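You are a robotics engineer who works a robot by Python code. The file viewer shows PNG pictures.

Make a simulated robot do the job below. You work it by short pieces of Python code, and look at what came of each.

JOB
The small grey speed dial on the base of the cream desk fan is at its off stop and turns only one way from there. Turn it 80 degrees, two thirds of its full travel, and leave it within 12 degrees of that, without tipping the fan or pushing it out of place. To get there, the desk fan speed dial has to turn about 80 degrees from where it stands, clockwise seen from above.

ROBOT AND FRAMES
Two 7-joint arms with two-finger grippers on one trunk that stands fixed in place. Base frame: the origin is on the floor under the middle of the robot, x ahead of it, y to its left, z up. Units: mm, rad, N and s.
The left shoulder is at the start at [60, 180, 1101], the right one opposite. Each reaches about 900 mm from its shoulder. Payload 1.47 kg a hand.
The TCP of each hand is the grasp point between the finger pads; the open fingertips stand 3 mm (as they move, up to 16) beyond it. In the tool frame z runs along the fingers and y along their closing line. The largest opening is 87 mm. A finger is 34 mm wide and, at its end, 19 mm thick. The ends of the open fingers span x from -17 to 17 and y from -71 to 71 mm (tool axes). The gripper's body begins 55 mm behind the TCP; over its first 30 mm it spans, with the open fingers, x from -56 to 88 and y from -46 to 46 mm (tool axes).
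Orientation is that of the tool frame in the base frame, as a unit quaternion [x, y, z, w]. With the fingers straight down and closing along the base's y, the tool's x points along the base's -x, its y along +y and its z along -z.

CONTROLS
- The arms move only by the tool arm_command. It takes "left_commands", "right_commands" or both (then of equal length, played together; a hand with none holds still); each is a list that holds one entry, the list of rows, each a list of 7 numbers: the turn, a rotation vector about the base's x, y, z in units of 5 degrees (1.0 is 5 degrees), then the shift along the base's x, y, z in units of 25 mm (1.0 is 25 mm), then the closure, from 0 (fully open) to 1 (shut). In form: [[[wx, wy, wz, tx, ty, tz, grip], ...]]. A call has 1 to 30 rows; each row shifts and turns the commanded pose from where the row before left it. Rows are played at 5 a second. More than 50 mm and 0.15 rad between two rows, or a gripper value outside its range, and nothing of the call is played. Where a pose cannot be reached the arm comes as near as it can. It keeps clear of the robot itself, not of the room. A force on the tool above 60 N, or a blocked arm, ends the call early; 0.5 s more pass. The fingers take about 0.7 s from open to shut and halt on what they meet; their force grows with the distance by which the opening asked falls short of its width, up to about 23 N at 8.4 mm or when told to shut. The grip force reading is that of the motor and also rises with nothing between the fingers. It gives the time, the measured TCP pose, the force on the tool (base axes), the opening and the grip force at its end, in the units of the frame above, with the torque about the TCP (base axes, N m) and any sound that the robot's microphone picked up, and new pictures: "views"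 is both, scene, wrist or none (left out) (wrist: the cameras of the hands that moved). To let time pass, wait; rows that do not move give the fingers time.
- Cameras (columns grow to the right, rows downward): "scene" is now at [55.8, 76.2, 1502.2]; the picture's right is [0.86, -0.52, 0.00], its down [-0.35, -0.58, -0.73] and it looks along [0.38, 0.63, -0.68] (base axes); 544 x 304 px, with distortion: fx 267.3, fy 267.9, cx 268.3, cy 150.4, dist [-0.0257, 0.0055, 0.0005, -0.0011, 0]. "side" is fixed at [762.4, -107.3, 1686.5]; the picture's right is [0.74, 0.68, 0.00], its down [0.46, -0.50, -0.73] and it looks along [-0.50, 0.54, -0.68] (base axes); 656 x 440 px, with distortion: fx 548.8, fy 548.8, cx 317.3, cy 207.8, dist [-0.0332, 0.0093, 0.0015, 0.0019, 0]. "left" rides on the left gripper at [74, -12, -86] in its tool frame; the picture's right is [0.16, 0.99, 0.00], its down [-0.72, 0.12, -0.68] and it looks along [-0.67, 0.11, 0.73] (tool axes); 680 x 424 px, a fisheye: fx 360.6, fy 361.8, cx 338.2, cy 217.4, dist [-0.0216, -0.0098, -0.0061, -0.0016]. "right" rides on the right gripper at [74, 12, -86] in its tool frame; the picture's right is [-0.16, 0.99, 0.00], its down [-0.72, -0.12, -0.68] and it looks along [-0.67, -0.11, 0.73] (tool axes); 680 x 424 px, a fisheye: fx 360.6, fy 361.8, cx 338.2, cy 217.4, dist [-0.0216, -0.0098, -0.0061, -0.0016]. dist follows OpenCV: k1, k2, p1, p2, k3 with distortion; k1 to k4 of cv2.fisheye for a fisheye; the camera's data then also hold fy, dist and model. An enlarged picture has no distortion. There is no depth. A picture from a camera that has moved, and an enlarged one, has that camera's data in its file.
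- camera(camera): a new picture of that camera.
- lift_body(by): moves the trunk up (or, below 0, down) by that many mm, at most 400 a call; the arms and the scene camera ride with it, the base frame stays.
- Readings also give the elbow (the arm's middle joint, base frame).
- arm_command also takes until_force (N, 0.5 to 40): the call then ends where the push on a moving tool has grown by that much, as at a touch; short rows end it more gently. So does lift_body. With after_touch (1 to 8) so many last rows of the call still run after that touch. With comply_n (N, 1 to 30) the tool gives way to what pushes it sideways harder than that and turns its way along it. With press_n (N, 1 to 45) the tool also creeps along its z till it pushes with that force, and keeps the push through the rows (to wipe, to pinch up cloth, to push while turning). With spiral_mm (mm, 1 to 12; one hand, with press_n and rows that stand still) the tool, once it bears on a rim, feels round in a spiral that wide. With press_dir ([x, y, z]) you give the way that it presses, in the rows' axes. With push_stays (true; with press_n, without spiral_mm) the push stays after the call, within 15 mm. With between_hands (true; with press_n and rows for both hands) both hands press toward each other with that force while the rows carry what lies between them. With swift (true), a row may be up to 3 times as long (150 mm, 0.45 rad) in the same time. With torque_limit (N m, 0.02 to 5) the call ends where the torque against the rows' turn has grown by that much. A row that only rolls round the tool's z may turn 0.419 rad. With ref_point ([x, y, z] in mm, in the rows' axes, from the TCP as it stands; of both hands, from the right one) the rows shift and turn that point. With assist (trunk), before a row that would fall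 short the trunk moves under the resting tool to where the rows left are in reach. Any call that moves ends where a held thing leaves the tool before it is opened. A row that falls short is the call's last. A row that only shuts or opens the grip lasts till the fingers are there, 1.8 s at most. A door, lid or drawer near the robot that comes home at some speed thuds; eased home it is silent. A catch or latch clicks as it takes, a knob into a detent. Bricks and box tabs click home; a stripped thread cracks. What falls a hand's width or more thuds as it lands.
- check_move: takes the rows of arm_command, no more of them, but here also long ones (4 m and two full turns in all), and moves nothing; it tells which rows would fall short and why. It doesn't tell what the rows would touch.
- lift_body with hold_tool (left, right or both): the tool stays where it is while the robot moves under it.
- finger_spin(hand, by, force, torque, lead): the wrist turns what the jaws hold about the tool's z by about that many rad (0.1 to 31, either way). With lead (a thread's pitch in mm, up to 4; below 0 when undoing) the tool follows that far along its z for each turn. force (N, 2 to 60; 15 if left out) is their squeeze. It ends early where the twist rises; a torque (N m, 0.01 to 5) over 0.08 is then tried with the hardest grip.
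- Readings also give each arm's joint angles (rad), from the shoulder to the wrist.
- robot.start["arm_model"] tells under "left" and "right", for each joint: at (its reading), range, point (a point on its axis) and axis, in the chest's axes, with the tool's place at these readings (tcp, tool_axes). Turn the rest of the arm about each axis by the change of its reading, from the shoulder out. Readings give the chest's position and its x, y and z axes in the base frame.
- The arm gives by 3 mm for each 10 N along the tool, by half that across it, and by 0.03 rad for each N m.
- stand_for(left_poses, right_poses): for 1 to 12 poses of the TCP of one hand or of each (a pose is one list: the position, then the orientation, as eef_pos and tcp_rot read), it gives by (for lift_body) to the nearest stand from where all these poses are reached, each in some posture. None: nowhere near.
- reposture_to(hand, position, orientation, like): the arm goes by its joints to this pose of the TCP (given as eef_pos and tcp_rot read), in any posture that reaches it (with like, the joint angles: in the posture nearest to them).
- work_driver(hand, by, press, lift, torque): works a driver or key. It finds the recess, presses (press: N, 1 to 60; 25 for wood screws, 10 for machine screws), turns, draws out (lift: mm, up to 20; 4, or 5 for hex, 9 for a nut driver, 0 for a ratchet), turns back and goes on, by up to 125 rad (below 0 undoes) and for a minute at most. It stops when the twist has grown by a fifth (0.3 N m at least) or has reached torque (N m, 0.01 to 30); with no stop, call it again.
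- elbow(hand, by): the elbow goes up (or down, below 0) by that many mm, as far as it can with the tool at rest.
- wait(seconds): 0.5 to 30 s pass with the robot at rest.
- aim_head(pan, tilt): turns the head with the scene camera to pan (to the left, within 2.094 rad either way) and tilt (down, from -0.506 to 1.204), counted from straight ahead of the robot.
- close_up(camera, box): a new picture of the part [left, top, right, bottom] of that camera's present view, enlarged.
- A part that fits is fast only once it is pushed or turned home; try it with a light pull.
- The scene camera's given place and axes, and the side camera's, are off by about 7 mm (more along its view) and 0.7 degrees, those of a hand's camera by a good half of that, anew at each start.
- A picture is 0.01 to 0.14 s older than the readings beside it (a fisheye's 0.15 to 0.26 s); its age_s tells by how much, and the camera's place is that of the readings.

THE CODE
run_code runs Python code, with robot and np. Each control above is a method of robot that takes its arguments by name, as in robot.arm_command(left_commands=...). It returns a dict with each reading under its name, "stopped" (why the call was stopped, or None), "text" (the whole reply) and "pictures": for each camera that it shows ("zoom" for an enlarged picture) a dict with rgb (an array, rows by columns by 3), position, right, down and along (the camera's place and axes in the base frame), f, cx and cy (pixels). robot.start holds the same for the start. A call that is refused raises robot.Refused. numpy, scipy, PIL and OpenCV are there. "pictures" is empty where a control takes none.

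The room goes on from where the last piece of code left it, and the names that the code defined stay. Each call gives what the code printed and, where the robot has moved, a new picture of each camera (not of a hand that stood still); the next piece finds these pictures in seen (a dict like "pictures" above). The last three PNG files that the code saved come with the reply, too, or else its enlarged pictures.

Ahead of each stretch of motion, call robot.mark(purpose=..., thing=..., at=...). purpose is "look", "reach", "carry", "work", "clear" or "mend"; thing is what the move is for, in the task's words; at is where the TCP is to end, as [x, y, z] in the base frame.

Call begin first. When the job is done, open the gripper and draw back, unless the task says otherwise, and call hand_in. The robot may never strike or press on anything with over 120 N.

Request:
begin()

```text
The code runs in /workdir/runs/start0.
t: 0.0
left_eef_pos: [323.3, 383.6, 1273.9]
left_tcp_rot: [0.001, 1.0, 0.0, 0.0]
left_force: [-0.3, 0.2, 0.3]
left_torque: [0.0, 0.04, -0.05]
left_width: 86.7
left_grasp_force: 0.0
left_joint angles: [0.229, -0.272, -0.012, 1.798, -0.344, 1.531, -0.241]
left_elbow: [-0.2, 288.3, 1444.4]
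right_eef_pos: [530.7, 11.2, 1250.4]
right_tcp_rot: [0.001, 1.0, 0.001, 0.0]
right_force: [-0.5, 0.5, 0.3]
right_torque: [0.03, -0.02, 0.0]
right_width: 86.8
right_grasp_force: 0.1
right_joint angles: [-0.55, 0.545, 0.023, 1.244, -0.305, 1.55, 0.607]
right_elbow: [246.8, -171.0, 1413.5]
trunk travel left (down, up): [-100.0, 130.0]
chest position: [29.8, 1.2, 1100.0]
chest axes: [[1.0, 0.0, 0.0], [0.0, 1.0, 0.0], [0.0, 0.0, 1.0]]
head pan, tilt: [1.03, 0.749]
at 0 s; pictures: scene, right, left, side
```

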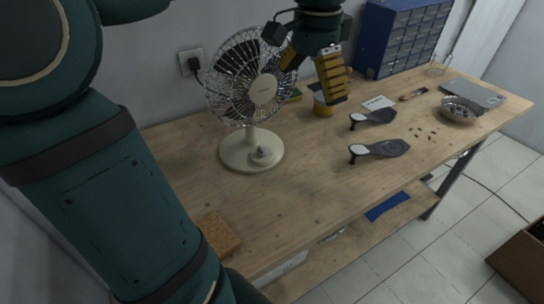

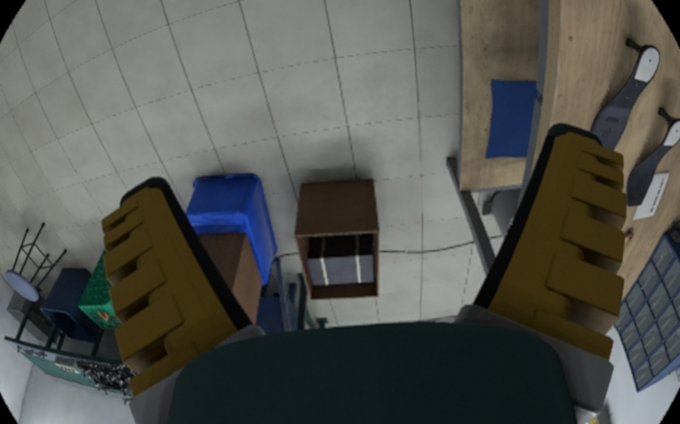

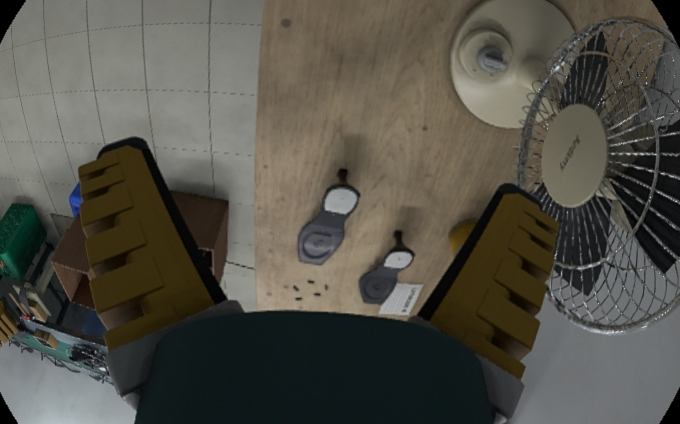

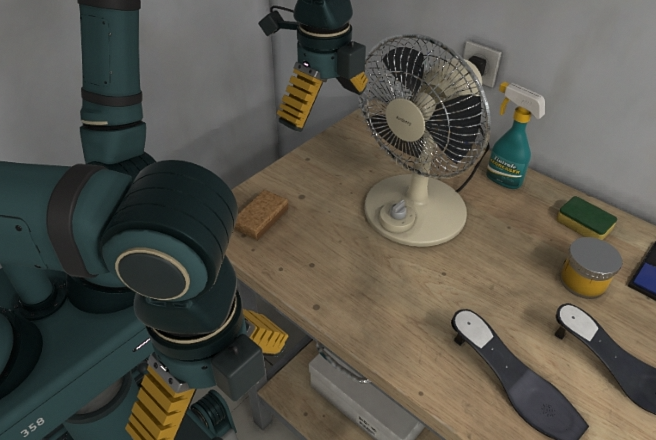

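```python
from PIL import Image
import cv2
print(robot.start.keys())
for k,v in robot.start['pictures'].items():
    print(k,{a:(b if a!='rgb' else b.shape) for a,b in v.items()})
Z={}
for cam,box in [('side',[360,170,470,250]),('scene',[215,120,295,180]),('left',[440,10,560,110])]:
    r=robot.close_up(camera=cam,box=box)
    z=r['pictures']['zoom']; Z[cam]=z
    print(cam,{a:(b if a!='rgb' else b.shape) for a,b in z.items()})
    Image.fromarray(z['rgb']).save(f'z_{cam}.png')
print(robot.start['arm_model'])
```

```text
dict_keys(['stopped', 'text', 't', 'left_eef_pos', 'left_tcp_rot', 'left_force', 'left_torque', 'left_width', 'left_grasp_force', 'left_joint angles', 'left_elbow', 'right_eef_pos', 'right_tcp_rot', 'right_force', 'right_torque', 'right_width', 'right_grasp_force', 'right_joint angles', 'right_elbow', 'trunk travel left (down, up)', 'chest position', 'chest axes', 'head pan, tilt', 'pictures', 'arm_model'])
scene {'position': array([  55.8,   76.2, 1502.2]), 'right': array([ 0.8571, -0.5151,  0.    ]), 'down': array([-0.3503, -0.583 , -0.7331]), 'along': array([ 0.3776,  0.6283, -0.6801]), 'f': 267.3, 'cx': 268.3, 'cy': 150.4, 'fy': 267.9, 'dist': array([-0.0257,  0.0055,  0.0005, -0.0011,  0.    ]), 'model': 'radial', 'age_s': 0.034, 'rgb': (304, 544, 3)}
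right {'position': array([ 456.9,   23.4, 1338.8]), 'right': array([ 1.565e-01,  9.877e-01, -6.000e-04]), 'down': array([ 0.7236, -0.1143,  0.6807]), 'along': array([ 0.6723, -0.107 , -0.7325]), 'f': 360.6, 'cx': 338.2, 'cy': 217.4, 'fy': 361.8, 'dist': array([-0.0216, -0.0098, -0.0061, -0.0016]), 'model': 'fisheye', 'age_s': 0.248, 'rgb': (424, 680, 3)}
left {'position': array([ 250.3,  373.4, 1358.8]), 'right': array([-1.577e-01,  9.875e-01,  4.000e-04]), 'down': array([0.7238, 0.1153, 0.6803]), 'along': array([ 0.6717,  0.1076, -0.7329]), 'f': 360.6, 'cx': 338.2, 'cy': 217.4, 'fy': 361.8, 'dist': array([-0.0216, -0.0098, -0.0061, -0.0016]), 'model': 'fisheye', 'age_s': 0.171, 'rgb': (424, 680, 3)}
side {'position': array([ 762.4, -107.3, 1686.5]), 'right': array([0.7365, 0.6764, 0.    ]), 'down': array([ 0.4591, -0.4999, -0.7344]), 'along': array([-0.4967,  0.5409, -0.6787]), 'f': 548.8, 'cx': 317.3, 'cy': 207.8, 'fy': 548.8, 'dist': array([-0.0332,  0.0093,  0.0015,  0.0019,  0.    ]), 'model': 'radial', 'age_s': 0.028, 'rgb': (440, 656, 3)}
side {'position': array([ 762.4, -107.3, 1686.5]), 'right': array([0.7365, 0.6764, 0.    ]), 'down': array([ 0.4591, -0.4999, -0.7344]), 'along': array([-0.4967,  0.5409, -0.6787]), 'f': 3037.1, 'cx': -213.1, 'cy': 210.0, 'age_s': 0.028, 'rgb': (444, 656, 3)}
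scene {'position': array([  55.8,   76.2, 1502.2]), 'right': array([ 0.8571, -0.5151,  0.    ]), 'down': array([-0.3503, -0.583 , -0.7331]), 'along': array([ 0.3776,  0.6283, -0.6801]), 'f': 1369.4, 'cx': 340.1, 'cy': 155.7, 'age_s': 0.034, 'rgb': (307, 544, 3)}
left {'position': array([ 250.3,  373.4, 1358.8]), 'right': array([-1.577e-01,  9.875e-01,  4.000e-04]), 'down': array([0.7238, 0.1153, 0.6803]), 'along': array([ 0.6717,  0.1076, -0.7329]), 'f': 1231.4, 'cx': -370.4, 'cy': 1023.7, 'age_s': 0.171, 'rgb': (680, 680, 3)}
{'left': {'at': [0.22829, -0.2721, -0.01222, 1.79821, -0.34313, 1.53135, -0.24086], 'range': [[-2.25147, 2.25147], [-1.46608, 2.05949], [-2.56563, 2.56563], [0.03491, 2.56563], [-2.86234, 2.86234], [-2.00713, 2.00713], [-3.00197, 3.00197]], 'point': [[30.0, 122.9, -155.6], [30.0, 179.7, 0.0], [1.4, 209.5, 101.1], [-30.2, 290.7, 343.5], [72.5, 328.9, 374.5], [294.2, 383.4, 365.5], [294.2, 383.4, 295.5]], 'axis': [[0.0, 0.3429, 0.9394], [-0.2263, 0.915, -0.334], [0.2618, -0.2732, -0.9257], [-0.2377, 0.9113, -0.3361], [-0.9704, -0.2385, 0.0395], [-0.2387, 0.9711, 0.0001], [0.0001, 0.0, 1.0]], 'slides': [False, False, False, False, False, False, False], 'tcp': [294.2, 383.4, 173.1], 'tool_axes': [[-1.0, -0.0001, 0.0001], [-0.0001, 1.0, 0.0], [-0.0001, 0.0, -1.0]]}, 'right': {'at': [-0.54926, 0.54489, 0.02304, 1.24355, -0.30456, 1.54933, 0.60685], 'range': [[-2.25147, 2.25147], [-1.46608, 2.05949], [-2.56563, 2.56563], [0.03491, 2.56563], [-2.86234, 2.86234], [-2.00713, 2.00713], [-3.00197, 3.00197]], 'point': [[30.0, -122.9, -155.6], [30.0, -179.7, 0.0], [78.3, -184.0, 97.9], [217.8, -170.8, 313.9], [313.2, -118.3, 347.4], [500.8, 12.0, 342.5], [500.8, 12.0, 272.5]], 'axis': [[0.0, 0.3429, -0.9394], [-0.5221, 0.8012, 0.2925], [0.4421, -0.0391, 0.8962],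 [-0.5388, 0.7872, 0.3001], [0.8212, 0.5702, -0.0215], [-0.5704, 0.8214, 0.0003], [-0.0001, 0.0002, -1.0]], 'slides': [False, False, False, False, False, False, False], 'tcp': [500.8, 12.0, 150.1], 'tool_axes': [[-1.0, -0.0002, 0.0001], [-0.0002, 1.0, 0.0002], [-0.0001, 0.0002, -1.0]]}}
at 0 s; pictures: z_side.png, z_scene.png, z_left.png
```

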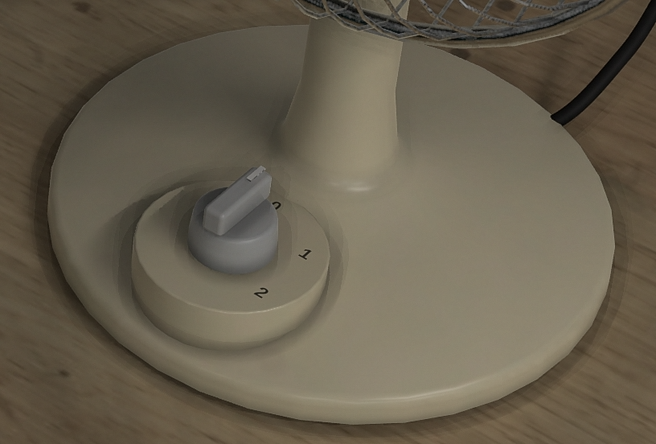

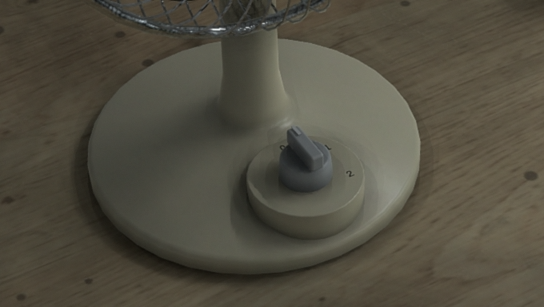

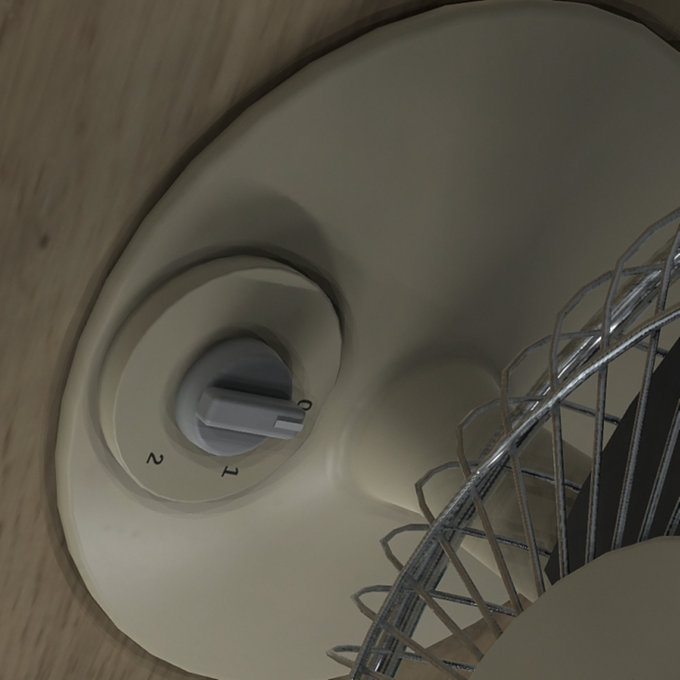

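```python
Z2={}
for cam,box in [('side',[378,192,418,232]),('scene',[245,140,281,170]),('left',[468,38,514,84])]:
    r=robot.close_up(camera=cam,box=box)
    z=r['pictures']['zoom']; Z2[cam]=z
    print(cam,{a:(b if a!='rgb' else b.shape) for a,b in z.items()})
    Image.fromarray(z['rgb']).save(f'z2_{cam}.png')
```

```text
side {'position': array([ 762.4, -107.3, 1686.5]), 'right': array([0.7365, 0.6764, 0.    ]), 'down': array([ 0.4591, -0.4999, -0.7344]), 'along': array([-0.4967,  0.5409, -0.6787]), 'f': 6094.0, 'cx': -568.2, 'cy': 175.3, 'age_s': 0.028, 'rgb': (444, 656, 3)}
scene {'position': array([  55.8,   76.2, 1502.2]), 'right': array([ 0.8571, -0.5151,  0.    ]), 'down': array([-0.3503, -0.583 , -0.7331]), 'along': array([ 0.3776,  0.6283, -0.6801]), 'f': 2746.5, 'cx': 326.4, 'cy': 106.3, 'age_s': 0.034, 'rgb': (307, 544, 3)}
left {'position': array([ 250.3,  373.4, 1358.8]), 'right': array([-1.577e-01,  9.875e-01,  4.000e-04]), 'down': array([0.7238, 0.1153, 0.6803]), 'along': array([ 0.6717,  0.1076, -0.7329]), 'f': 2536.7, 'cx': -922.7, 'cy': 1627.9, 'age_s': 0.171, 'rgb': (680, 680, 3)}
at 0 s; pictures: z2_side.png, z2_scene.png, z2_left.png
```

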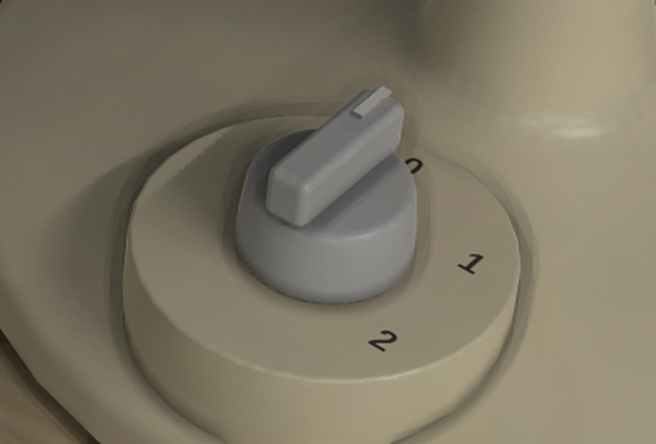

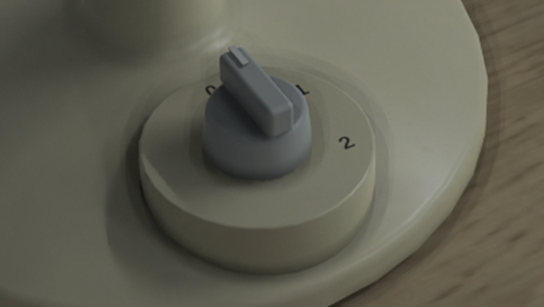

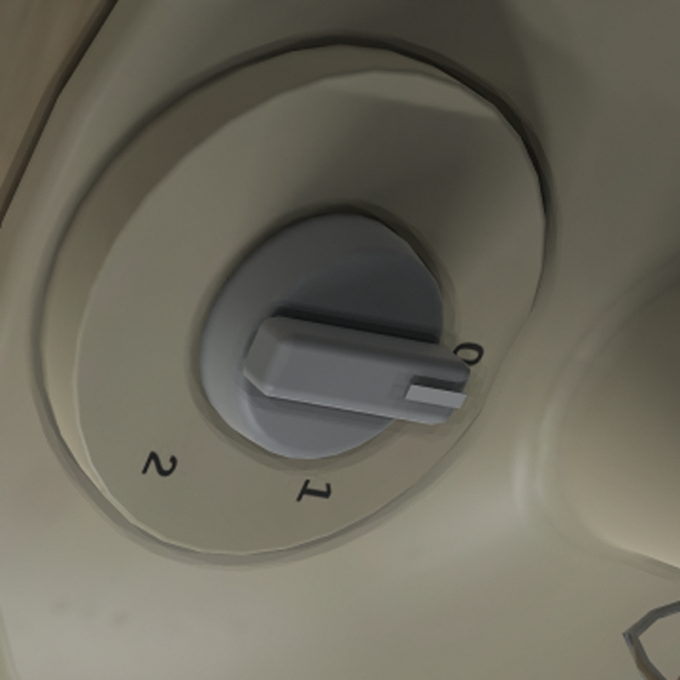

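```python
np.set_printoptions(precision=2,suppress=True,linewidth=150)
def ray(p,u,v):
    if 'dist' in p and p.get('model'):
        K=np.array([[p['f'],0,p['cx']],[0,p['fy'],p['cy']],[0,0,1.]])
        pt=np.array([[[u,v]]],float)
        if p['model']=='fisheye': x,y=cv2.fisheye.undistortPoints(pt,K,np.array(p['dist'],float))[0,0]
        else: x,y=cv2.undistortPoints(pt,K,np.array(p['dist'],float))[0,0]
    else:
        x=(u-p['cx'])/p['f']; y=(v-p['cy'])/p['f']
    d=x*np.array(p['right'])+y*np.array(p['down'])+np.array(p['along'])
    return np.array(p['position'],float),d/np.linalg.norm(d)
def tri(rs):
    A=np.zeros((3,3));b=np.zeros(3)
    for o,d in rs:
        M=np.eye(3)-np.outer(d,d);A+=M;b+=M@o
    x=np.linalg.solve(A,b)
    return x,[round(float(np.linalg.norm(np.cross(x-o,d))),1) for o,d in rs]
def onz(p,u,v,z):
    o,d=ray(p,u,v); return o+d*(z-o[2])/d[2]
def proj(p,X):
    X=np.atleast_2d(X)-p['position']
    c=np.stack([X@p['right'],X@p['down'],X@p['along']],1)
    if 'dist' in p and p.get('model'):
        K=np.array([[p['f'],0,p['cx']],[0,p['fy'],p['cy']],[0,0,1.]])
        if p['model']=='fisheye': return cv2.fisheye.projectPoints(c[:,None,:],np.zeros(3),np.zeros(3),K,np.array(p['dist'],float))[0][:,0]
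        return cv2.projectPoints(c,np.zeros(3),np.zeros(3),K,np.array(p['dist'],float))[0][:,0]
    return np.stack([c[:,0]/c[:,2]*p['f']+p['cx'],c[:,1]/c[:,2]*p['f']+p['cy']],1)
pts={'mark':[(371,102),(238,56),(435,397)],'2':[(383,341),(346,143),(159,465)],'1':[(471,263),(303,90),(314,491)],'0':[(412,167),(211,90),(468,354)],
'markin':[(356,112),(242,64),(407,393)],'markout':[(385,90),(233,48),(463,401)],'tail':[(287,180),(282,108),(280,357)]}
for k,v in pts.items():
    rs=[ray(Z2[c],*uv) for c,uv in zip(['side','scene','left'],v)]
    print(k,*tri(rs), tri([rs[0],rs[1]])[0],tri([rs[0],rs[2]])[0],tri([rs[1],rs[2]])[0])
for cam,box in [('side',[340,20,510,190]),('scene',[190,15,310,135]),('left',[490,0,680,340])]:
    r=robot.close_up(camera=cam,box=box)
    z=r['pictures']['zoom']; Z2[cam+'_cage']=z
    Image.fromarray(z['rgb']).save(f'z3_{cam}.png')
```

```text
mark [340.64 594.78 965.45] [2.9, 6.6, 6.3] [341.91 599.71 964.51] [340.58 594.48 960.22] [329.4  574.24 993.9 ]
2 [363.44 571.51 938.26] [3.1, 6.6, 6.5] [364.97 576.65 936.94] [363.47 570.92 933.01] [350.58 552.27 968.51]
1 [363.6  597.66 938.75] [3.0, 6.5, 6.7] [365.32 602.37 938.07] [363.32 597.79 932.85] [350.05 575.45 970.69]
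0 [340.46 612.03 938.07] [3.1, 6.9, 6.8] [341.89 617.32 937.02] [340.25 611.96 932.21] [328.62 589.34 969.51]
markin [340.31 590.71 965.57] [2.9, 6.9, 6.4] [341.3  596.22 964.2 ] [340.59 589.74 960.98] [329.14 570.56 993.82]
markout [340.76 598.78 965.62] [2.8, 6.3, 6.2] [342.19 603.28 964.99] [340.45 598.95 960.04] [329.55 578.01 993.97]
tail [340.45 570.27 963.86] [3.3, 6.8, 6.6] [342.32 574.81 963.11] [339.86 570.71 957.17] [328.71 550.62 993.61]
at 0 s; pictures: z3_side.png, z3_scene.png, z3_left.png
```

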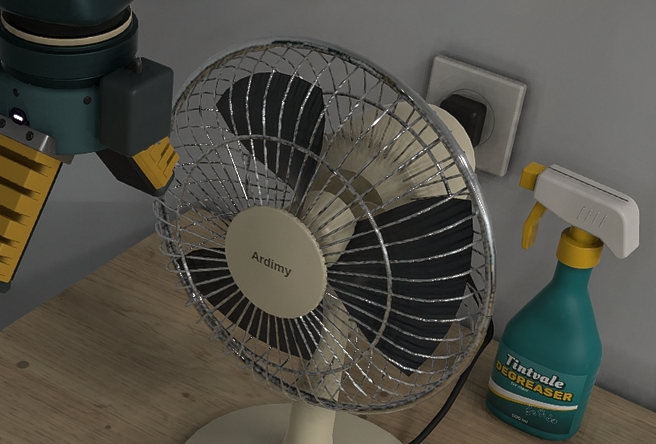

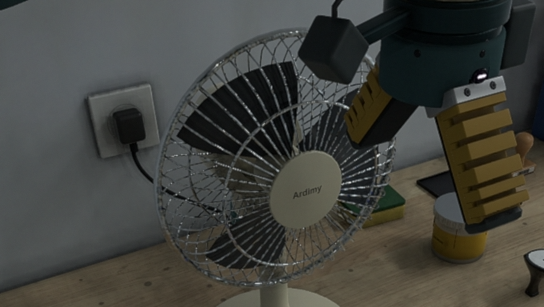

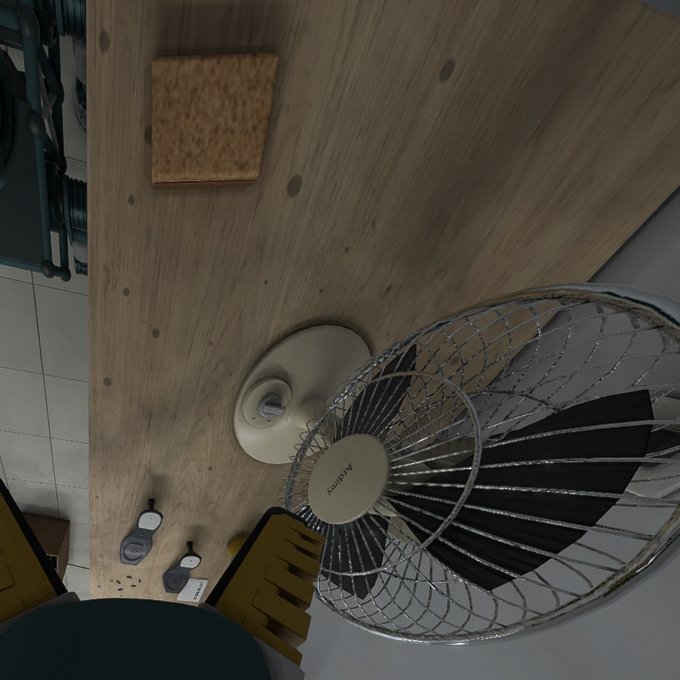

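```python
C=[Z2[c+'_cage'] for c in ['side','scene','left']]
print('logo',tri([ray(p,*uv) for p,uv in zip(C,[(272,264),(307,192),(341,479)])]))
S=robot.start['pictures']
def draw(p,curves,name,scale=1):
    im=np.ascontiguousarray(cv2.resize(p['rgb'],None,fx=scale,fy=scale,interpolation=cv2.INTER_CUBIC))
    for X,col in curves:
        uv=(proj(p,np.array(X,float))+0.5)*scale-0.5
        if len(uv)==1: cv2.circle(im,tuple(np.round(uv[0]).astype(int)),2,col,-1)
        else: cv2.polylines(im,[np.round(uv*16).astype(np.int32)],False,col,1,cv2.LINE_AA,4)
    Image.fromarray(im).save(name)
t=np.linspace(0,2*np.pi,80)
def circ(c,r,a=(1,0,0),b=(0,1,0)):
    return np.array(c)+r*(np.outer(np.cos(t),a)+np.outer(np.sin(t),b))
# rim fit
from scipy.optimize import least_squares
rim=[[(280,38),(350,57),(420,110),(470,190),(494,280),(480,345),(440,393),(380,413),(230,52),(185,95)],
     [(290,29),(240,45),(195,85),(165,140),(158,200),(175,250),(220,282),(270,285)],
     [(560,286),(480,303),(620,292),(440,642),(520,632),(600,600),(660,560)]]
def res(q):
    c=q[:3];R=q[3];yaw,pit=q[4:]
    n=np.array([np.sin(yaw)*np.cos(pit),-np.cos(yaw)*np.cos(pit),np.sin(pit)])
    out=[]
    for p,us in zip(C,rim):
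        for uv in us:
            o,d=ray(p,*uv);s=((c-o)@n)/(d@n);out.append(np.linalg.norm(o+s*d-c)-R)
    return out
f=least_squares(res,[330,620,1170,130,0,0]);print(f.x,np.round(f.fun,1))
```

```text
logo (array([ 340.22,  567.45, 1166.46]), [2.0, 6.4, 5.6])
[ 340.42  616.09 1163.87  133.22   -0.02   -0.02] [ 0.3 -1.7 -2.5 -3.1  1.6  2.3  2.6  3.  -1.1 -2.   8.8  8.4  4.6  0.6 -2.9 -4.  -5.8 -5.2  4.3  8.3  0.6 -3.5 -4.4 -4.8 -4.4]
at 0 s; pictures: none, as the robot has not moved
```

```python
for i,(cam,box) in enumerate([('side',[245,0,385,140]),('scene',[250,0,370,115]),('side',[110,270,310,440])]):
    r=robot.close_up(camera=cam,box=box)
    z=r['pictures']['zoom']; Z2[f'g{i}']=z
    Image.fromarray(z['rgb']).save(f'z4_{i}.png')
```

```text
at 0 s; pictures: z4_0.png, z4_1.png, z4_2.png
```

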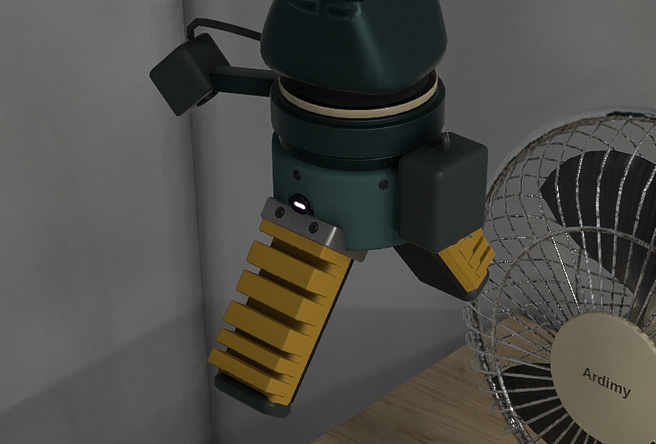

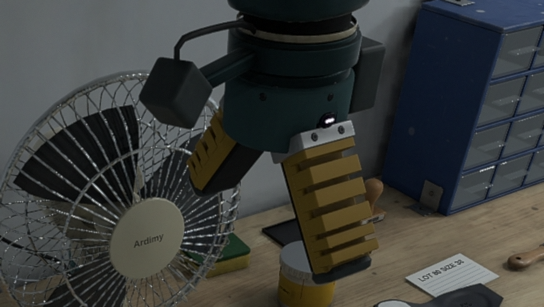

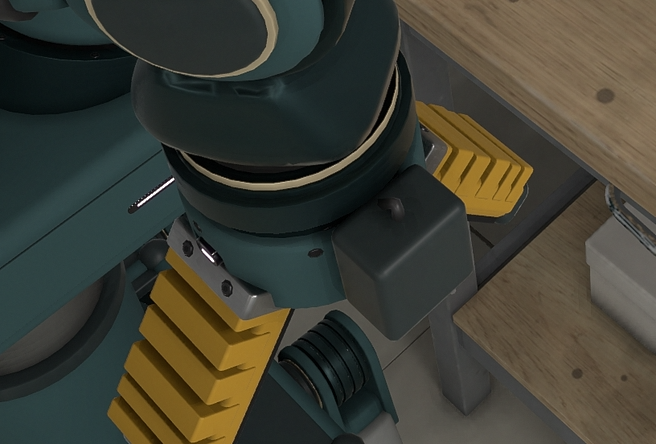

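```python
# per-camera offsets so that the marks agree
ref={k:tri([ray(Z2[c],*uv) for c,uv in zip(['side','scene','left'],v)])[0] for k,v in pts.items()}
def shifted(p,off):
    q=dict(p);q['position']=np.array(p['position'])+off;return q
OFF={}
for i,c in enumerate(['side','scene','left']):
    e=[]
    for k,v in pts.items():
        o,d=ray(Z2[c],*v[i]);w=ref[k]-o;e.append(w-(w@d)*d)
    OFF[c]=np.mean(e,0)
print(OFF)
ZS={c:shifted(Z2[c],OFF[c]) for c in OFF}
ZB={c:shifted(Z[c],OFF[c]) for c in OFF}
def fitc(data,x0):
    def r(q):
        return [np.linalg.norm(onz(p,*uv,q[2])[:2]-q[:2])-q[3] for p,us in data for uv in us]
    f=least_squares(r,x0);return f.x,np.round(np.abs(f.fun).max(),1)
print('plate',fitc([(ZS['side'],[(132,215),(160,160),(260,116),(520,250),(490,325),(400,374),(310,380),(200,338),(150,280)]),(ZS['scene'],[(140,150),(170,97),(375,145),(340,205),(260,228),(180,205)]),(ZS['left'],[(77,380),(110,250),(250,108),(380,70),(500,110),(545,220),(400,480),(240,554),(120,510)])],[340,585,938,33]))
print('knob bottom',fitc([(ZS['side'],[(237,240),(265,283),(330,303),(390,288),(414,255)]),(ZS['scene'],[(205,155),(225,173),(260,179),(295,168)]),(ZS['left'],[(202,360),(225,280),(290,224),(350,213),(225,425)])],[340,585,938,15]))
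print('knob top',fitc([(ZS['side'],[(245,180),(270,143),(305,130),(414,190),(385,226),(340,237)]),(ZS['scene'],[(205,115),(280,79),(305,105),(240,140)]),(ZS['left'],[(442,310),(420,258),(380,228),(310,458),(360,445)])],[340,585,952,15]))
print('base',fitc([(ZB['side'],[(50,190),(100,90),(220,32),(560,125),(612,230),(560,340),(400,402),(250,385),(110,300)]),(ZB['scene'],[(88,150),(130,78),(200,45),(350,58),(419,135),(380,215),(250,258),(130,220)]),(ZB['left'],[(70,480),(110,290),(250,105),(400,22),(520,2),(640,25),(130,630)])],[340,625,915,85]))
# table knots
for nm,a,b in [('knot',('side',(316,307)),('left',(286,22)))]:
    print(nm,tri([ray(shifted(S[a[0]],OFF[a[0]]),*a[1]),ray(shifted(S[b[0]],OFF[b[0]]),*b[1])]))
print('knot2',tri([ray(ZB['side'],64,373),ray(ZB['left'],43,241)]))
cx,cy=340.5,585
def box(x0,x1,y0,y1,z): return [[x0,y0,z],[x1,y0,z],[x1,y1,z],[x0,y1,z],[x0,y0,z]]
for c in ZS:
    draw(ZS[c],[(circ((cx,cy,938),15),(255,0,0)),(circ((cx,cy,952),14.5),(0,255,0)),(box(cx-4.5,cx+4.5,cy-15,cy+15,964),(0,255,255)),(box(cx-4.5,cx+4.5,cy-15,cy+15,952),(255,255,0))],f'o_{c}.png')
```

```text
{'side': array([-2.7 , -0.17,  1.36]), 'scene': array([ 0.12, -4.84, -4.56]), 'left': array([2.58, 5.01, 3.2 ])}
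plate (array([340.67, 584.55, 938.04,  34.38]), np.float64(2.0))
knob bottom (array([340.79, 585.11, 938.81,  16.15]), np.float64(0.4))
knob top (array([340.16, 584.89, 952.61,  14.68]), np.float64(2.2))
base (array([340.27, 650.18, 915.36, 104.17]), np.float64(4.9))
knot (array([355.95, 328.45, 899.52]), [0.2, 0.2])
knot2 (array([315.84, 523.44, 900.71]), [0.2, 0.2])
at 0 s; pictures: o_side.png, o_scene.png, o_left.png
```

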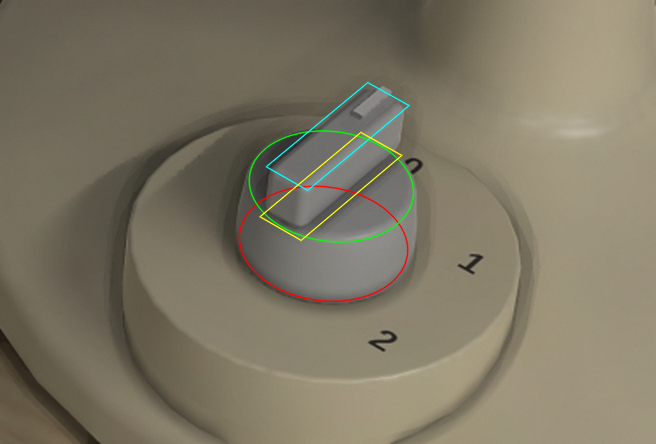

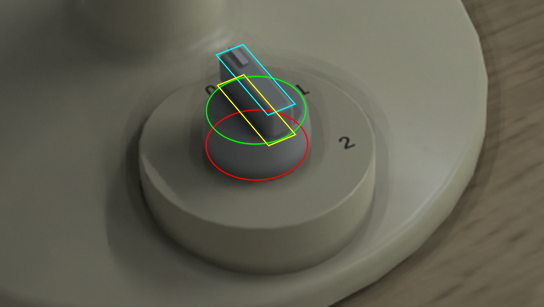

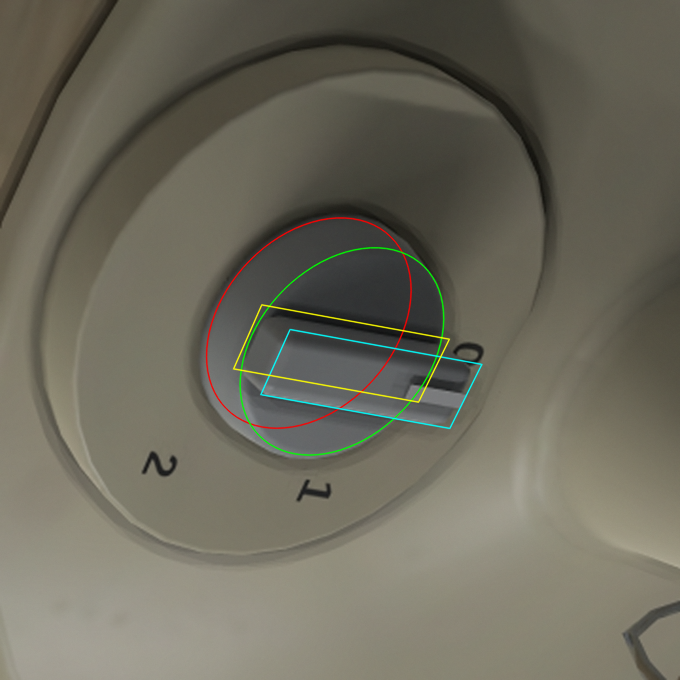

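```python
from scipy.spatial.transform import Rotation as Rot
from scipy.spatial import cKDTree
prof=[(35,567),(75,570),(100,576),(120,590),(133,616)]
for c in ['side','scene','left']:
    p=shifted(Z2[c+'_cage'],OFF[c])
    draw(p,[(circ((340.4,y,1164),r,(1,0,0),(0,0,1)),col) for (r,y),col in zip(prof,[(255,0,0),(0,255,0),(0,255,255),(255,255,0),(255,0,255)])],f'o_{c}.png')
def boxpts(x0,x1,y0,y1,z0,z1,n=6):
    g=np.stack(np.meshgrid(np.linspace(x0,x1,n),np.linspace(y0,y1,n),np.linspace(z0,z1,n)),-1).reshape(-1,3);return g
def cyl(r,z0,z1): return np.array([[r*np.cos(a),r*np.sin(a),z] for a in np.linspace(0,6.283,24) for z in np.linspace(z0,z1,8)])
G={'body':cyl(38,-55,-125),'box':boxpts(-56,-33,-20,20,-102,-55),'cam':boxpts(56,96,-30,6,-118,-70),'wrist':cyl(48,-125,-240),'fing':boxpts(-17,17,-46,46,-60,-5)}
def pose(az,th,top=True,s0=5,zc=941,tip=14,c=(340.5,585)):
    # az>0: the hand stands toward -x of the dial
    a=np.radians(az);th=np.radians(th)
    h=np.array([np.sin(a),np.cos(a),0]);up=np.array([0,0,1.])
    z=h*np.sin(th)-up*np.cos(th);u=h*np.cos(th)+up*np.sin(th)
    x=u if top else -u
    R=np.stack([x,np.cross(z,x),z],1)
    P=np.array([c[0],c[1],zc])+s0*h+17*u-tip*z
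    return P,R
def dcage(X,round_=True):
    r=np.hypot(X[:,0]-340.4,X[:,2]-1164);y=X[:,1]
    if round_:
        pr=np.array([(0,565),(35,565),(75,568),(100,574),(120,585),(131,600),(135,616),(130,650)],float)
    else: pr=np.array([(0,565),(135,565),(135,650)],float)
    L=np.concatenate([np.linspace(a,b,40) for a,b in zip(pr[:-1],pr[1:])])
    d,_=cKDTree(L).query(np.stack([r,y],1))
    from matplotlib.path import Path
    ins=Path(np.vstack([pr,[0,650]])).contains_points(np.stack([r,y],1))
    return np.where(ins,-d,d)
try:
    import matplotlib
except Exception as e:
    def dcage(X,round_=True):
        r=np.hypot(X[:,0]-340.4,X[:,2]-1164);y=X[:,1]
        pr=np.array([(0,565),(35,565),(75,568),(100,574),(120,585),(131,600),(135,616),(130,650),(0,650)] if round_ else [(0,565),(135,565),(135,650),(0,650)],np.float32)
        return np.array([-cv2.pointPolygonTest(pr,(float(a),float(b)),True) for a,b in zip(r,y)])
for top in (True,False):
    for th in (40,45,50,55,60,65,70,75):
        out=[]
        for az in (-40,-20,0,20,40,50,60):
            P,R=pose(az,th,top);X=np.vstack(list(G.values()))@R.T+P
            out.append(f'{dcage(X).min():4.0f}/{dcage(X,False).min():4.0f}')
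        print(top,th,' '.join(out),'low',round(X[:,2].min()-900))
```

```text
True 40  -40/ -42  -40/ -42  -40/ -40  -41/ -42  -41/ -41  -42/ -42  -42/ -42 low 56
True 45  -37/ -42  -39/ -41  -39/ -40  -40/ -42  -41/ -42  -40/ -42  -40/ -42 low 54
True 50  -28/ -34  -29/ -35  -28/ -33  -36/ -42  -39/ -41  -39/ -42  -40/ -42 low 53
True 55  -19/ -25  -18/ -23  -16/ -21  -25/ -31  -34/ -40  -37/ -41  -39/ -42 low 49
True 60  -10/ -15   -6/ -11   -4/  -9  -13/ -20  -24/ -31  -29/ -36  -34/ -40 low 42
True 65    0/  -6    5/  -0    9/   3   -1/  -8  -14/ -21  -20/ -28  -26/ -34 low 35
True 70   10/   3   17/  11   21/  15   11/   3   -3/ -12  -10/ -20  -17/ -28 low 28
True 75   20/  12   29/  22   33/  27   23/  14    8/  -3    0/ -13   -8/ -23 low 21
False 40  -18/ -32  -14/ -26   -9/ -24  -14/ -26  -18/ -32  -21/ -32  -23/ -34 low 55
False 45  -12/ -24   -7/ -22   -3/ -19   -7/ -22  -12/ -24  -15/ -28  -17/ -30 low 45
False 50   -5/ -21   -0/ -16    3/ -12   -0/ -16   -5/ -21   -8/ -22  -11/ -26 low 34
False 55    1/ -14    6/ -11   10/ -10    6/ -11    1/ -14   -2/ -18   -5/ -21 low 24
False 60    7/ -10   13/  -7   19/  -2   13/  -7    7/ -10    4/ -13    2/ -14 low 15
False 65   14/  -6   21/  -2   27/   7   21/  -2   14/  -6   11/  -7    7/  -8 low 5
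False 70   21/  -0   30/   6   36/  15   30/   6   21/  -0   18/  -1   14/  -1 low -5
False 75   29/   6   38/  14   45/  23   38/  14   29/   6   25/   6   21/   5 low -14
at 0 s; pictures: o_side.png, o_scene.png, o_left.png
```

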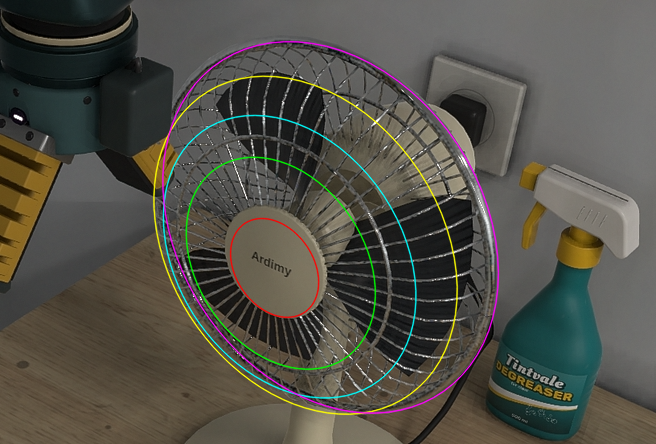

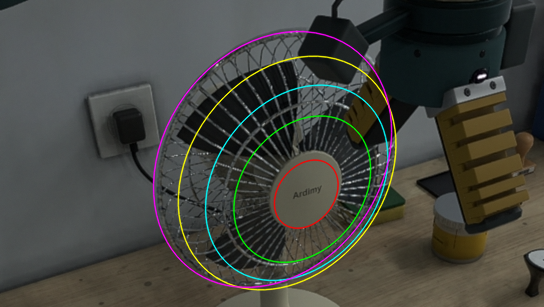

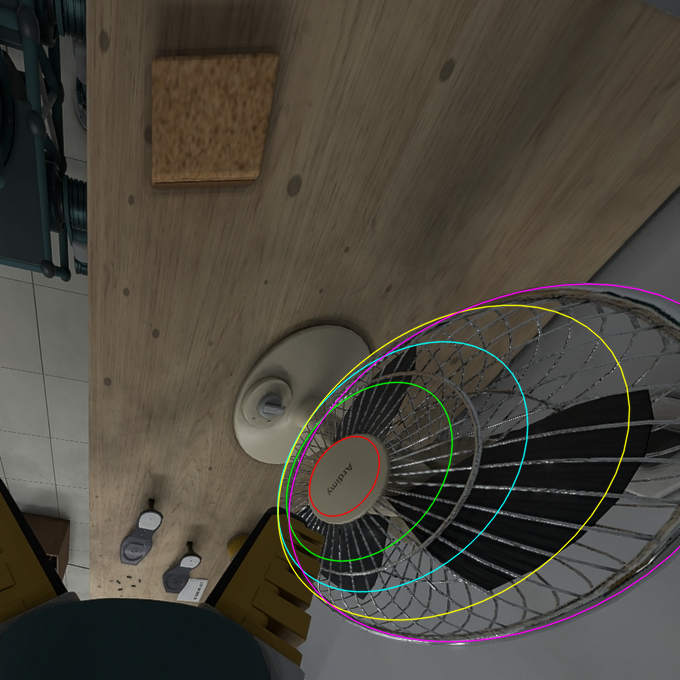

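```python
CS=[shifted(Z2[c+'_cage'],OFF[c]) for c in ['side','scene','left']]
ring=[[(250,137),(300,148),(350,187),(383,250),(388,300),(360,352),(205,152),(187,200)],[(310,106),(262,128),(237,170),(232,210),(250,245),(290,256)],[(420,372),(465,392),(480,440),(465,505),(420,550),(360,574)]]
def res2(q):
    out=[]
    for p,us in zip(CS,ring):
        for uv in us:
            o,d=ray(p,*uv);s=(q[1]-o[1])/d[1];out.append(np.linalg.norm(o+s*d-q[:3])-q[3])
    return out
f=least_squares(res2,[340,580,1164,80]);print(f.x,np.round(f.fun,1))
P0=np.array(robot.start['left_eef_pos']);R0=Rot.from_quat(robot.start['left_tcp_rot']).as_matrix()
def edges(x0,x1,y0,y1,z0,z1):
    return [box(x0,x1,y0,y1,z0),box(x0,x1,y0,y1,z1)]+[[[x,y,z0],[x,y,z1]] for x in (x0,x1) for y in (y0,y1)]
for i in (0,1):
    p=Z2[f'g{i}']
    cur=[(np.array(e)@R0.T+P0,(255,0,0)) for e in edges(56,96,-30,6,-118,-70)]+[(np.array(e)@R0.T+P0,(0,255,0)) for e in edges(-56,-33,-20,20,-102,-55)]+[(circ((0,0,-55),38)@R0.T+P0,(0,255,255)),(circ((0,0,-125),38)@R0.T+P0,(0,255,255))]+[(np.array(box(-17,17,s*43.5,s*71,3))@R0.T+P0,(255,255,0)) for s in (1,-1)]
    draw(p,cur,f'o_g{i}.png',1.5)
p=S['left']
draw(p,[(np.array(box(-17,17,s*43.5,s*71,3))@R0.T+P0,(255,255,0)) for s in (1,-1)]+[([P0],(255,0,0))],'o_l.png',1.5)
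```

```text
[ 341.84  570.88 1172.6    79.98] [ 0.3 -0.3  0.1  0.5  1.7  1.6  3.1 -1.6 -4.7 -1.4 -3.1 -2.6 -2.  -2.3  4.4  3.6  1.7  2.2 -0.2 -1. ]
at 0 s; pictures: o_g0.png, o_g1.png, o_l.png
```

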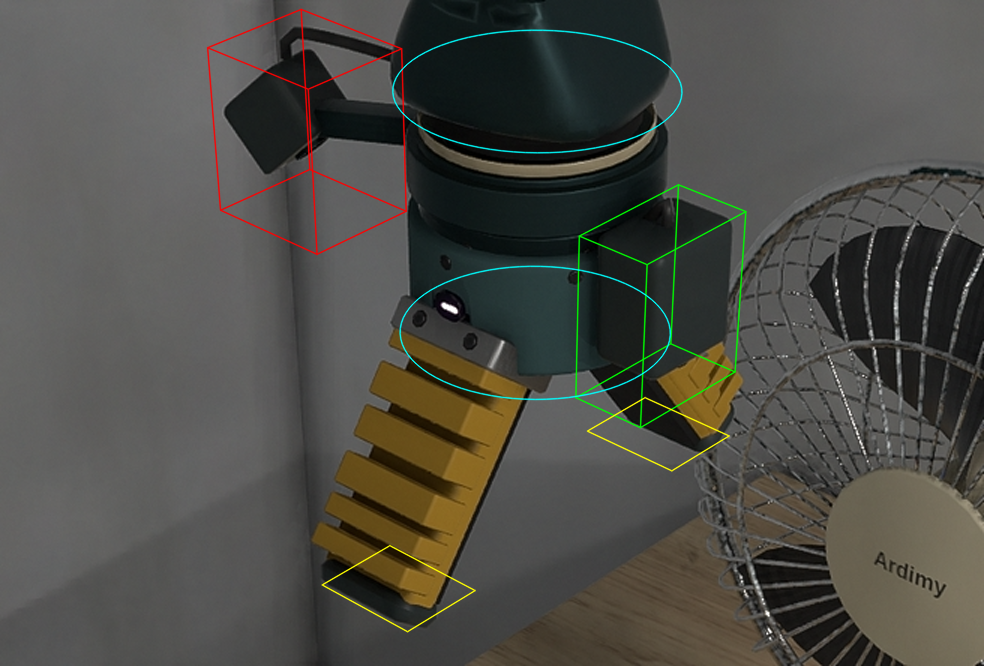

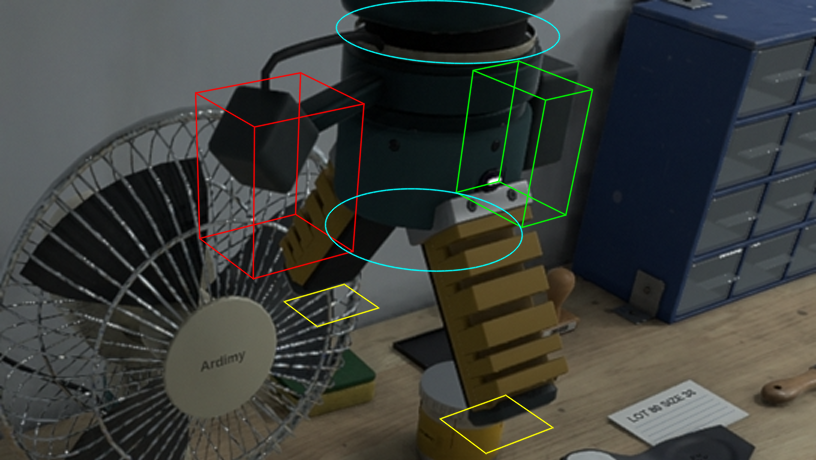

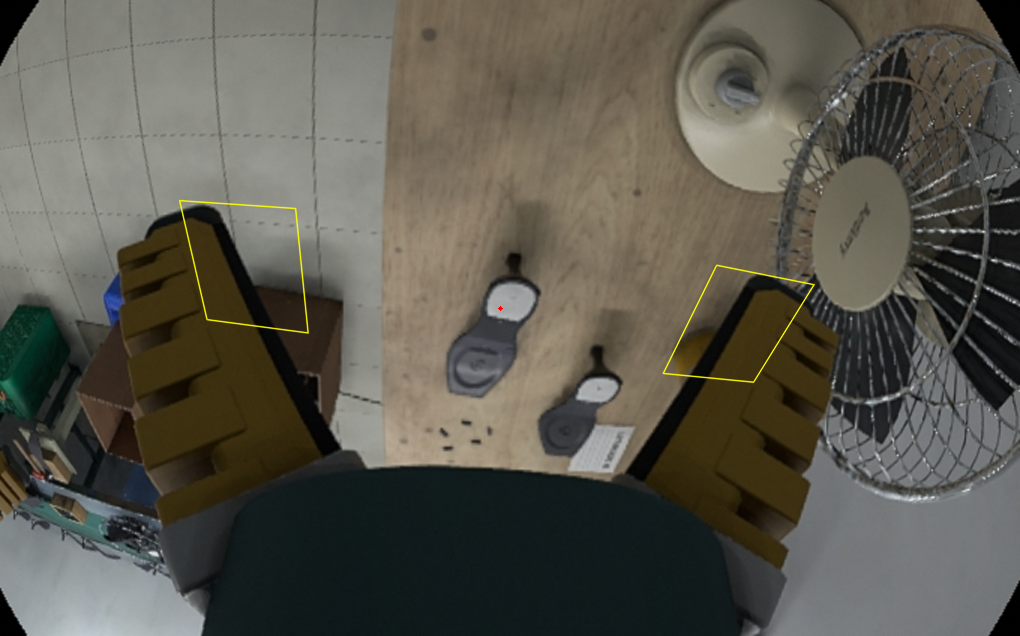

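```python
def ontool(p,P,R,u,v,x=17):
    o,d=ray(p,u,v);o=R.T@(o-P);d=R.T@d;return o+d*(x-o[0])/d[0]
for uv in [(222,215),(340,452),(205,206),(750,283),(627,474),(765,275)]:
    print(uv,ontool(S['left'],P0,R0,uv[0]/1.5,uv[1]/1.5))
AM=robot.start['arm_model']['left'];chest=np.array(robot.start['chest position'])
def fk(q,chest=chest):
    Rm=np.eye(3);T=np.zeros(3);ps=[]
    for i in range(7):
        p=np.array(AM['point'][i]);ps.append(Rm@p+T+chest)
        Ri=Rot.from_rotvec(np.array(AM['axis'][i])*(q[i]-AM['at'][i])).as_matrix()
        T=T+Rm@(p-Ri@p);Rm=Rm@Ri
    return Rm@np.array(AM['tcp'])+T+chest,Rm@np.array(AM['tool_axes']).T,np.array(ps)
lo,hi=np.array(AM['range']).T
def ik(P,R,q):
    q=np.array(q,float)
    for _ in range(30):
        def e(q):
            p,r,_=fk(q);return np.r_[(p-P)/200,Rot.from_matrix(r@R.T).as_rotvec()]
        e0=e(q)
        if np.linalg.norm(e0)<1e-4:break
        J=np.stack([(e(q+1e-5*np.eye(7)[i])-e0)/1e-5 for i in range(7)],1)
        q=np.clip(q-J.T@np.linalg.solve(J@J.T+1e-4*np.eye(6),e0),lo+.02,hi-.02)
    return q,np.linalg.norm(e0)
from scipy.spatial.transform import Slerp
TH=77;AZ0=-46
Pg,Rg=pose(AZ0,TH)
Ppre=Pg-Rg[:,2]*65+np.array([0,0,10])
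print(Pg,Ppre,Rot.from_matrix(Rg).as_quat(),np.degrees(Rot.from_matrix(Rg@R0.T).as_rotvec()))
def rows_from(path,P,R,grips):
    rows=[]
    for (p,r),g in zip(path,grips):
        w=Rot.from_matrix(r@R.T).as_rotvec()/np.radians(5);rows.append([*map(float,w),*map(float,(p-P)/25),float(g)]);P,R=p,r
    return rows
N=22
sl=Slerp([0,1],Rot.from_matrix([R0,Rg]))
def ease(s): return 0.5*s+0.5*(3*s*s-2*s**3)
Pc=np.array([370,440,1040.])
path=[]
for i in range(1,N+1):
    s=ease(i/N);path.append(((1-s)**2*P0+2*s*(1-s)*Pc+s*s*Ppre,sl(s).as_matrix()))
q=np.array(AM['at'])
allG=np.vstack(list(G.values())+[boxpts(-17,17,-71,71,-20,16)])
for p,r in path+[pose(a,TH) for a in range(AZ0,AZ0+81,10)]:
    q,e=ik(p,r,q);X=allG@r.T+p
    print(p,q,round(e,4),fk(q)[2][3],round(dcage(X).min()),round(X[:,2].min()-900))
rows=rows_from(path,P0,R0,[0]*N)
print(robot.check_move(left_commands=[rows_from(path+[(Pg,Rg)]+[pose(a,TH) for a in range(AZ0+16,AZ0+81,16)],P0,R0,[0]*30)])['text'])
```

```text
(222, 215) [ 17.   -57.89  -1.62]
(340, 452) [ 17.   -21.85 -49.73]
(205, 206) [ 17.   -63.35   1.22]
(750, 283) [17.   50.5  -1.62]
(627, 474) [ 17.    14.34 -49.03]
(765, 275) [17.   56.3   2.59]
[343.97 581.65 960.71] [389.52 537.66 985.34] [ 0.29  0.73  0.23 -0.58] [ 29.54  72.9  -36.95]
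[ 325.69  386.53 1261.98] [ 0.23 -0.25 -0.01  1.81 -0.36  1.53 -0.25] 0.0 [   6.28  293.66 1444.03] 111 345
[ 328.54  390.18 1247.77] [ 0.24 -0.23 -0.02  1.83 -0.39  1.51 -0.26] 0.0 [  15.99  296.21 1444.56] 106 329
[ 331.8   394.51 1231.71] [ 0.24 -0.19 -0.02  1.85 -0.42  1.5  -0.27] 0.0 [  27.91  299.32 1444.81] 100 311
[ 335.37  399.52 1214.23] [ 0.25 -0.15 -0.03  1.87 -0.46  1.49 -0.28] 0.0 [  42.03  302.98 1444.56] 93 291
[ 339.18  405.16 1195.75] [ 0.25 -0.11 -0.03  1.88 -0.5   1.48 -0.29] 0.0 [  58.25  307.12 1443.52] 86 271
[ 343.15  411.42 1176.69] [ 0.26 -0.05 -0.03  1.89 -0.55  1.48 -0.29] 0.0 [  76.37  311.67 1441.41] 79 250
[ 347.22  418.25 1157.43] [ 0.27  0.   -0.04  1.9  -0.59  1.47 -0.3 ] 0.0 [  96.09  316.49 1437.99] 72 229
[ 351.32  425.61 1138.32] [ 0.27  0.06 -0.05  1.9  -0.64  1.47 -0.3 ] 0.0 [ 116.98  321.4  1433.06] 65 208
[ 355.38  433.45 1119.67] [ 0.28  0.12 -0.05  1.89 -0.7   1.48 -0.31] 0.0 [ 138.58  326.21 1426.52] 57 188
[ 359.36  441.71 1101.75] [ 0.28  0.19 -0.06  1.89 -0.75  1.48 -0.31] 0.0 [ 160.36  330.73 1418.4 ] 51 170
[ 363.21  450.31 1084.81] [ 0.29  0.25 -0.07  1.88 -0.8   1.49 -0.31] 0.0 [ 181.82  334.79 1408.81] 44 152
[ 366.87  459.19 1069.02] [ 0.29  0.32 -0.08  1.86 -0.86  1.51 -0.32] 0.0 [ 202.49  338.31 1397.99] 38 136
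[ 370.34  468.23 1054.52] [ 0.29  0.38 -0.1   1.84 -0.91  1.53 -0.33] 0.0 [ 221.97  341.23 1386.24] 33 122
[ 373.56  477.35 1041.41] [ 0.29  0.44 -0.11  1.82 -0.96  1.55 -0.34] 0.0 [ 239.95  343.57 1373.9 ] 31 110
[ 376.53  486.42 1029.74] [ 0.3   0.5  -0.13  1.8  -1.    1.57 -0.36] 0.0 [ 256.23  345.38 1361.34] 30 99
[ 379.23  495.33 1019.51] [ 0.3   0.55 -0.14  1.78 -1.05  1.58 -0.37] 0.0 [ 270.69  346.74 1348.92] 31 90
[ 381.65  503.95 1010.71] [ 0.3   0.6  -0.16  1.76 -1.09  1.6  -0.39] 0.0 [ 283.3   347.73 1336.96] 35 83
[ 383.78  512.14 1003.28] [ 0.3   0.64 -0.17  1.74 -1.13  1.62 -0.41] 0.0 [ 294.1   348.45 1325.76] 38 72
[385.63 519.75 997.13] [ 0.3   0.68 -0.19  1.73 -1.17  1.64 -0.42] 0.0 [ 303.16  348.98 1315.55] 42 62
[387.21 526.64 992.16] [ 0.31  0.71 -0.2   1.71 -1.2   1.65 -0.44] 0.0 [ 310.61  349.36 1306.53] 46 54
[388.5  532.66 988.27] [ 0.31  0.74 -0.22  1.7  -1.23  1.66 -0.46] 0.0 [ 316.56  349.64 1298.84] 49 48
[389.52 537.66 985.34] [ 0.31  0.76 -0.23  1.69 -1.26  1.67 -0.47] 0.0 [ 321.13  349.85 1292.62] 50 43
[343.97 581.65 960.71] [ 0.4   0.75 -0.27  1.75 -1.33  1.55 -0.43] 0.0 [ 309.4   373.36 1286.  ] 20 19
[343.33 581.1  960.71] [ 0.37  0.71 -0.29  1.87 -1.49  1.47 -0.38] 0.0001 [ 302.75  367.5  1300.24] 26 19
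[342.61 580.67 960.71] [ 0.35  0.67 -0.31  2.   -1.66  1.41 -0.31] 0.0 [ 295.18  363.61 1312.48] 31 19
[341.83 580.37 960.71] [ 0.34  0.64 -0.33  2.11 -1.85  1.37 -0.24] 0.0 [ 286.87  362.09 1322.59] 35 19
[341.   580.21 960.71] [ 0.34  0.61 -0.37  2.21 -2.07  1.34 -0.16] 0.0 [ 277.85  363.38 1330.42] 37 19
[340.16 580.19 960.71] [ 0.36  0.58 -0.4   2.3  -2.31  1.33 -0.09] 0.0 [ 268.06  367.7  1335.94] 37 19
[339.33 580.33 960.71] [ 0.4   0.56 -0.45  2.37 -2.56  1.34 -0.03] 0.0 [ 257.43  374.84 1339.3 ] 31 19
[338.54 580.6  960.71] [ 0.44  0.54 -0.49  2.41 -2.84  1.36  0.02] 0.0 [ 246.04  384.07 1340.77] 24 19
[337.81 581.01 960.71] [ 0.33  0.59 -0.74  2.45 -2.84  1.39  0.18] 0.355 [ 265.02  370.05 1336.74] 17 19
left hand would fall short: row 28 (row 28: joint 5 at its end (1 is at the shoulder); short by 1.0 mm and 0.157 rad; another posture of the arm reaches the last pose; with assist the robot looks for a place from which the rows are in reach)
at 0 s; pictures: scene, side
```

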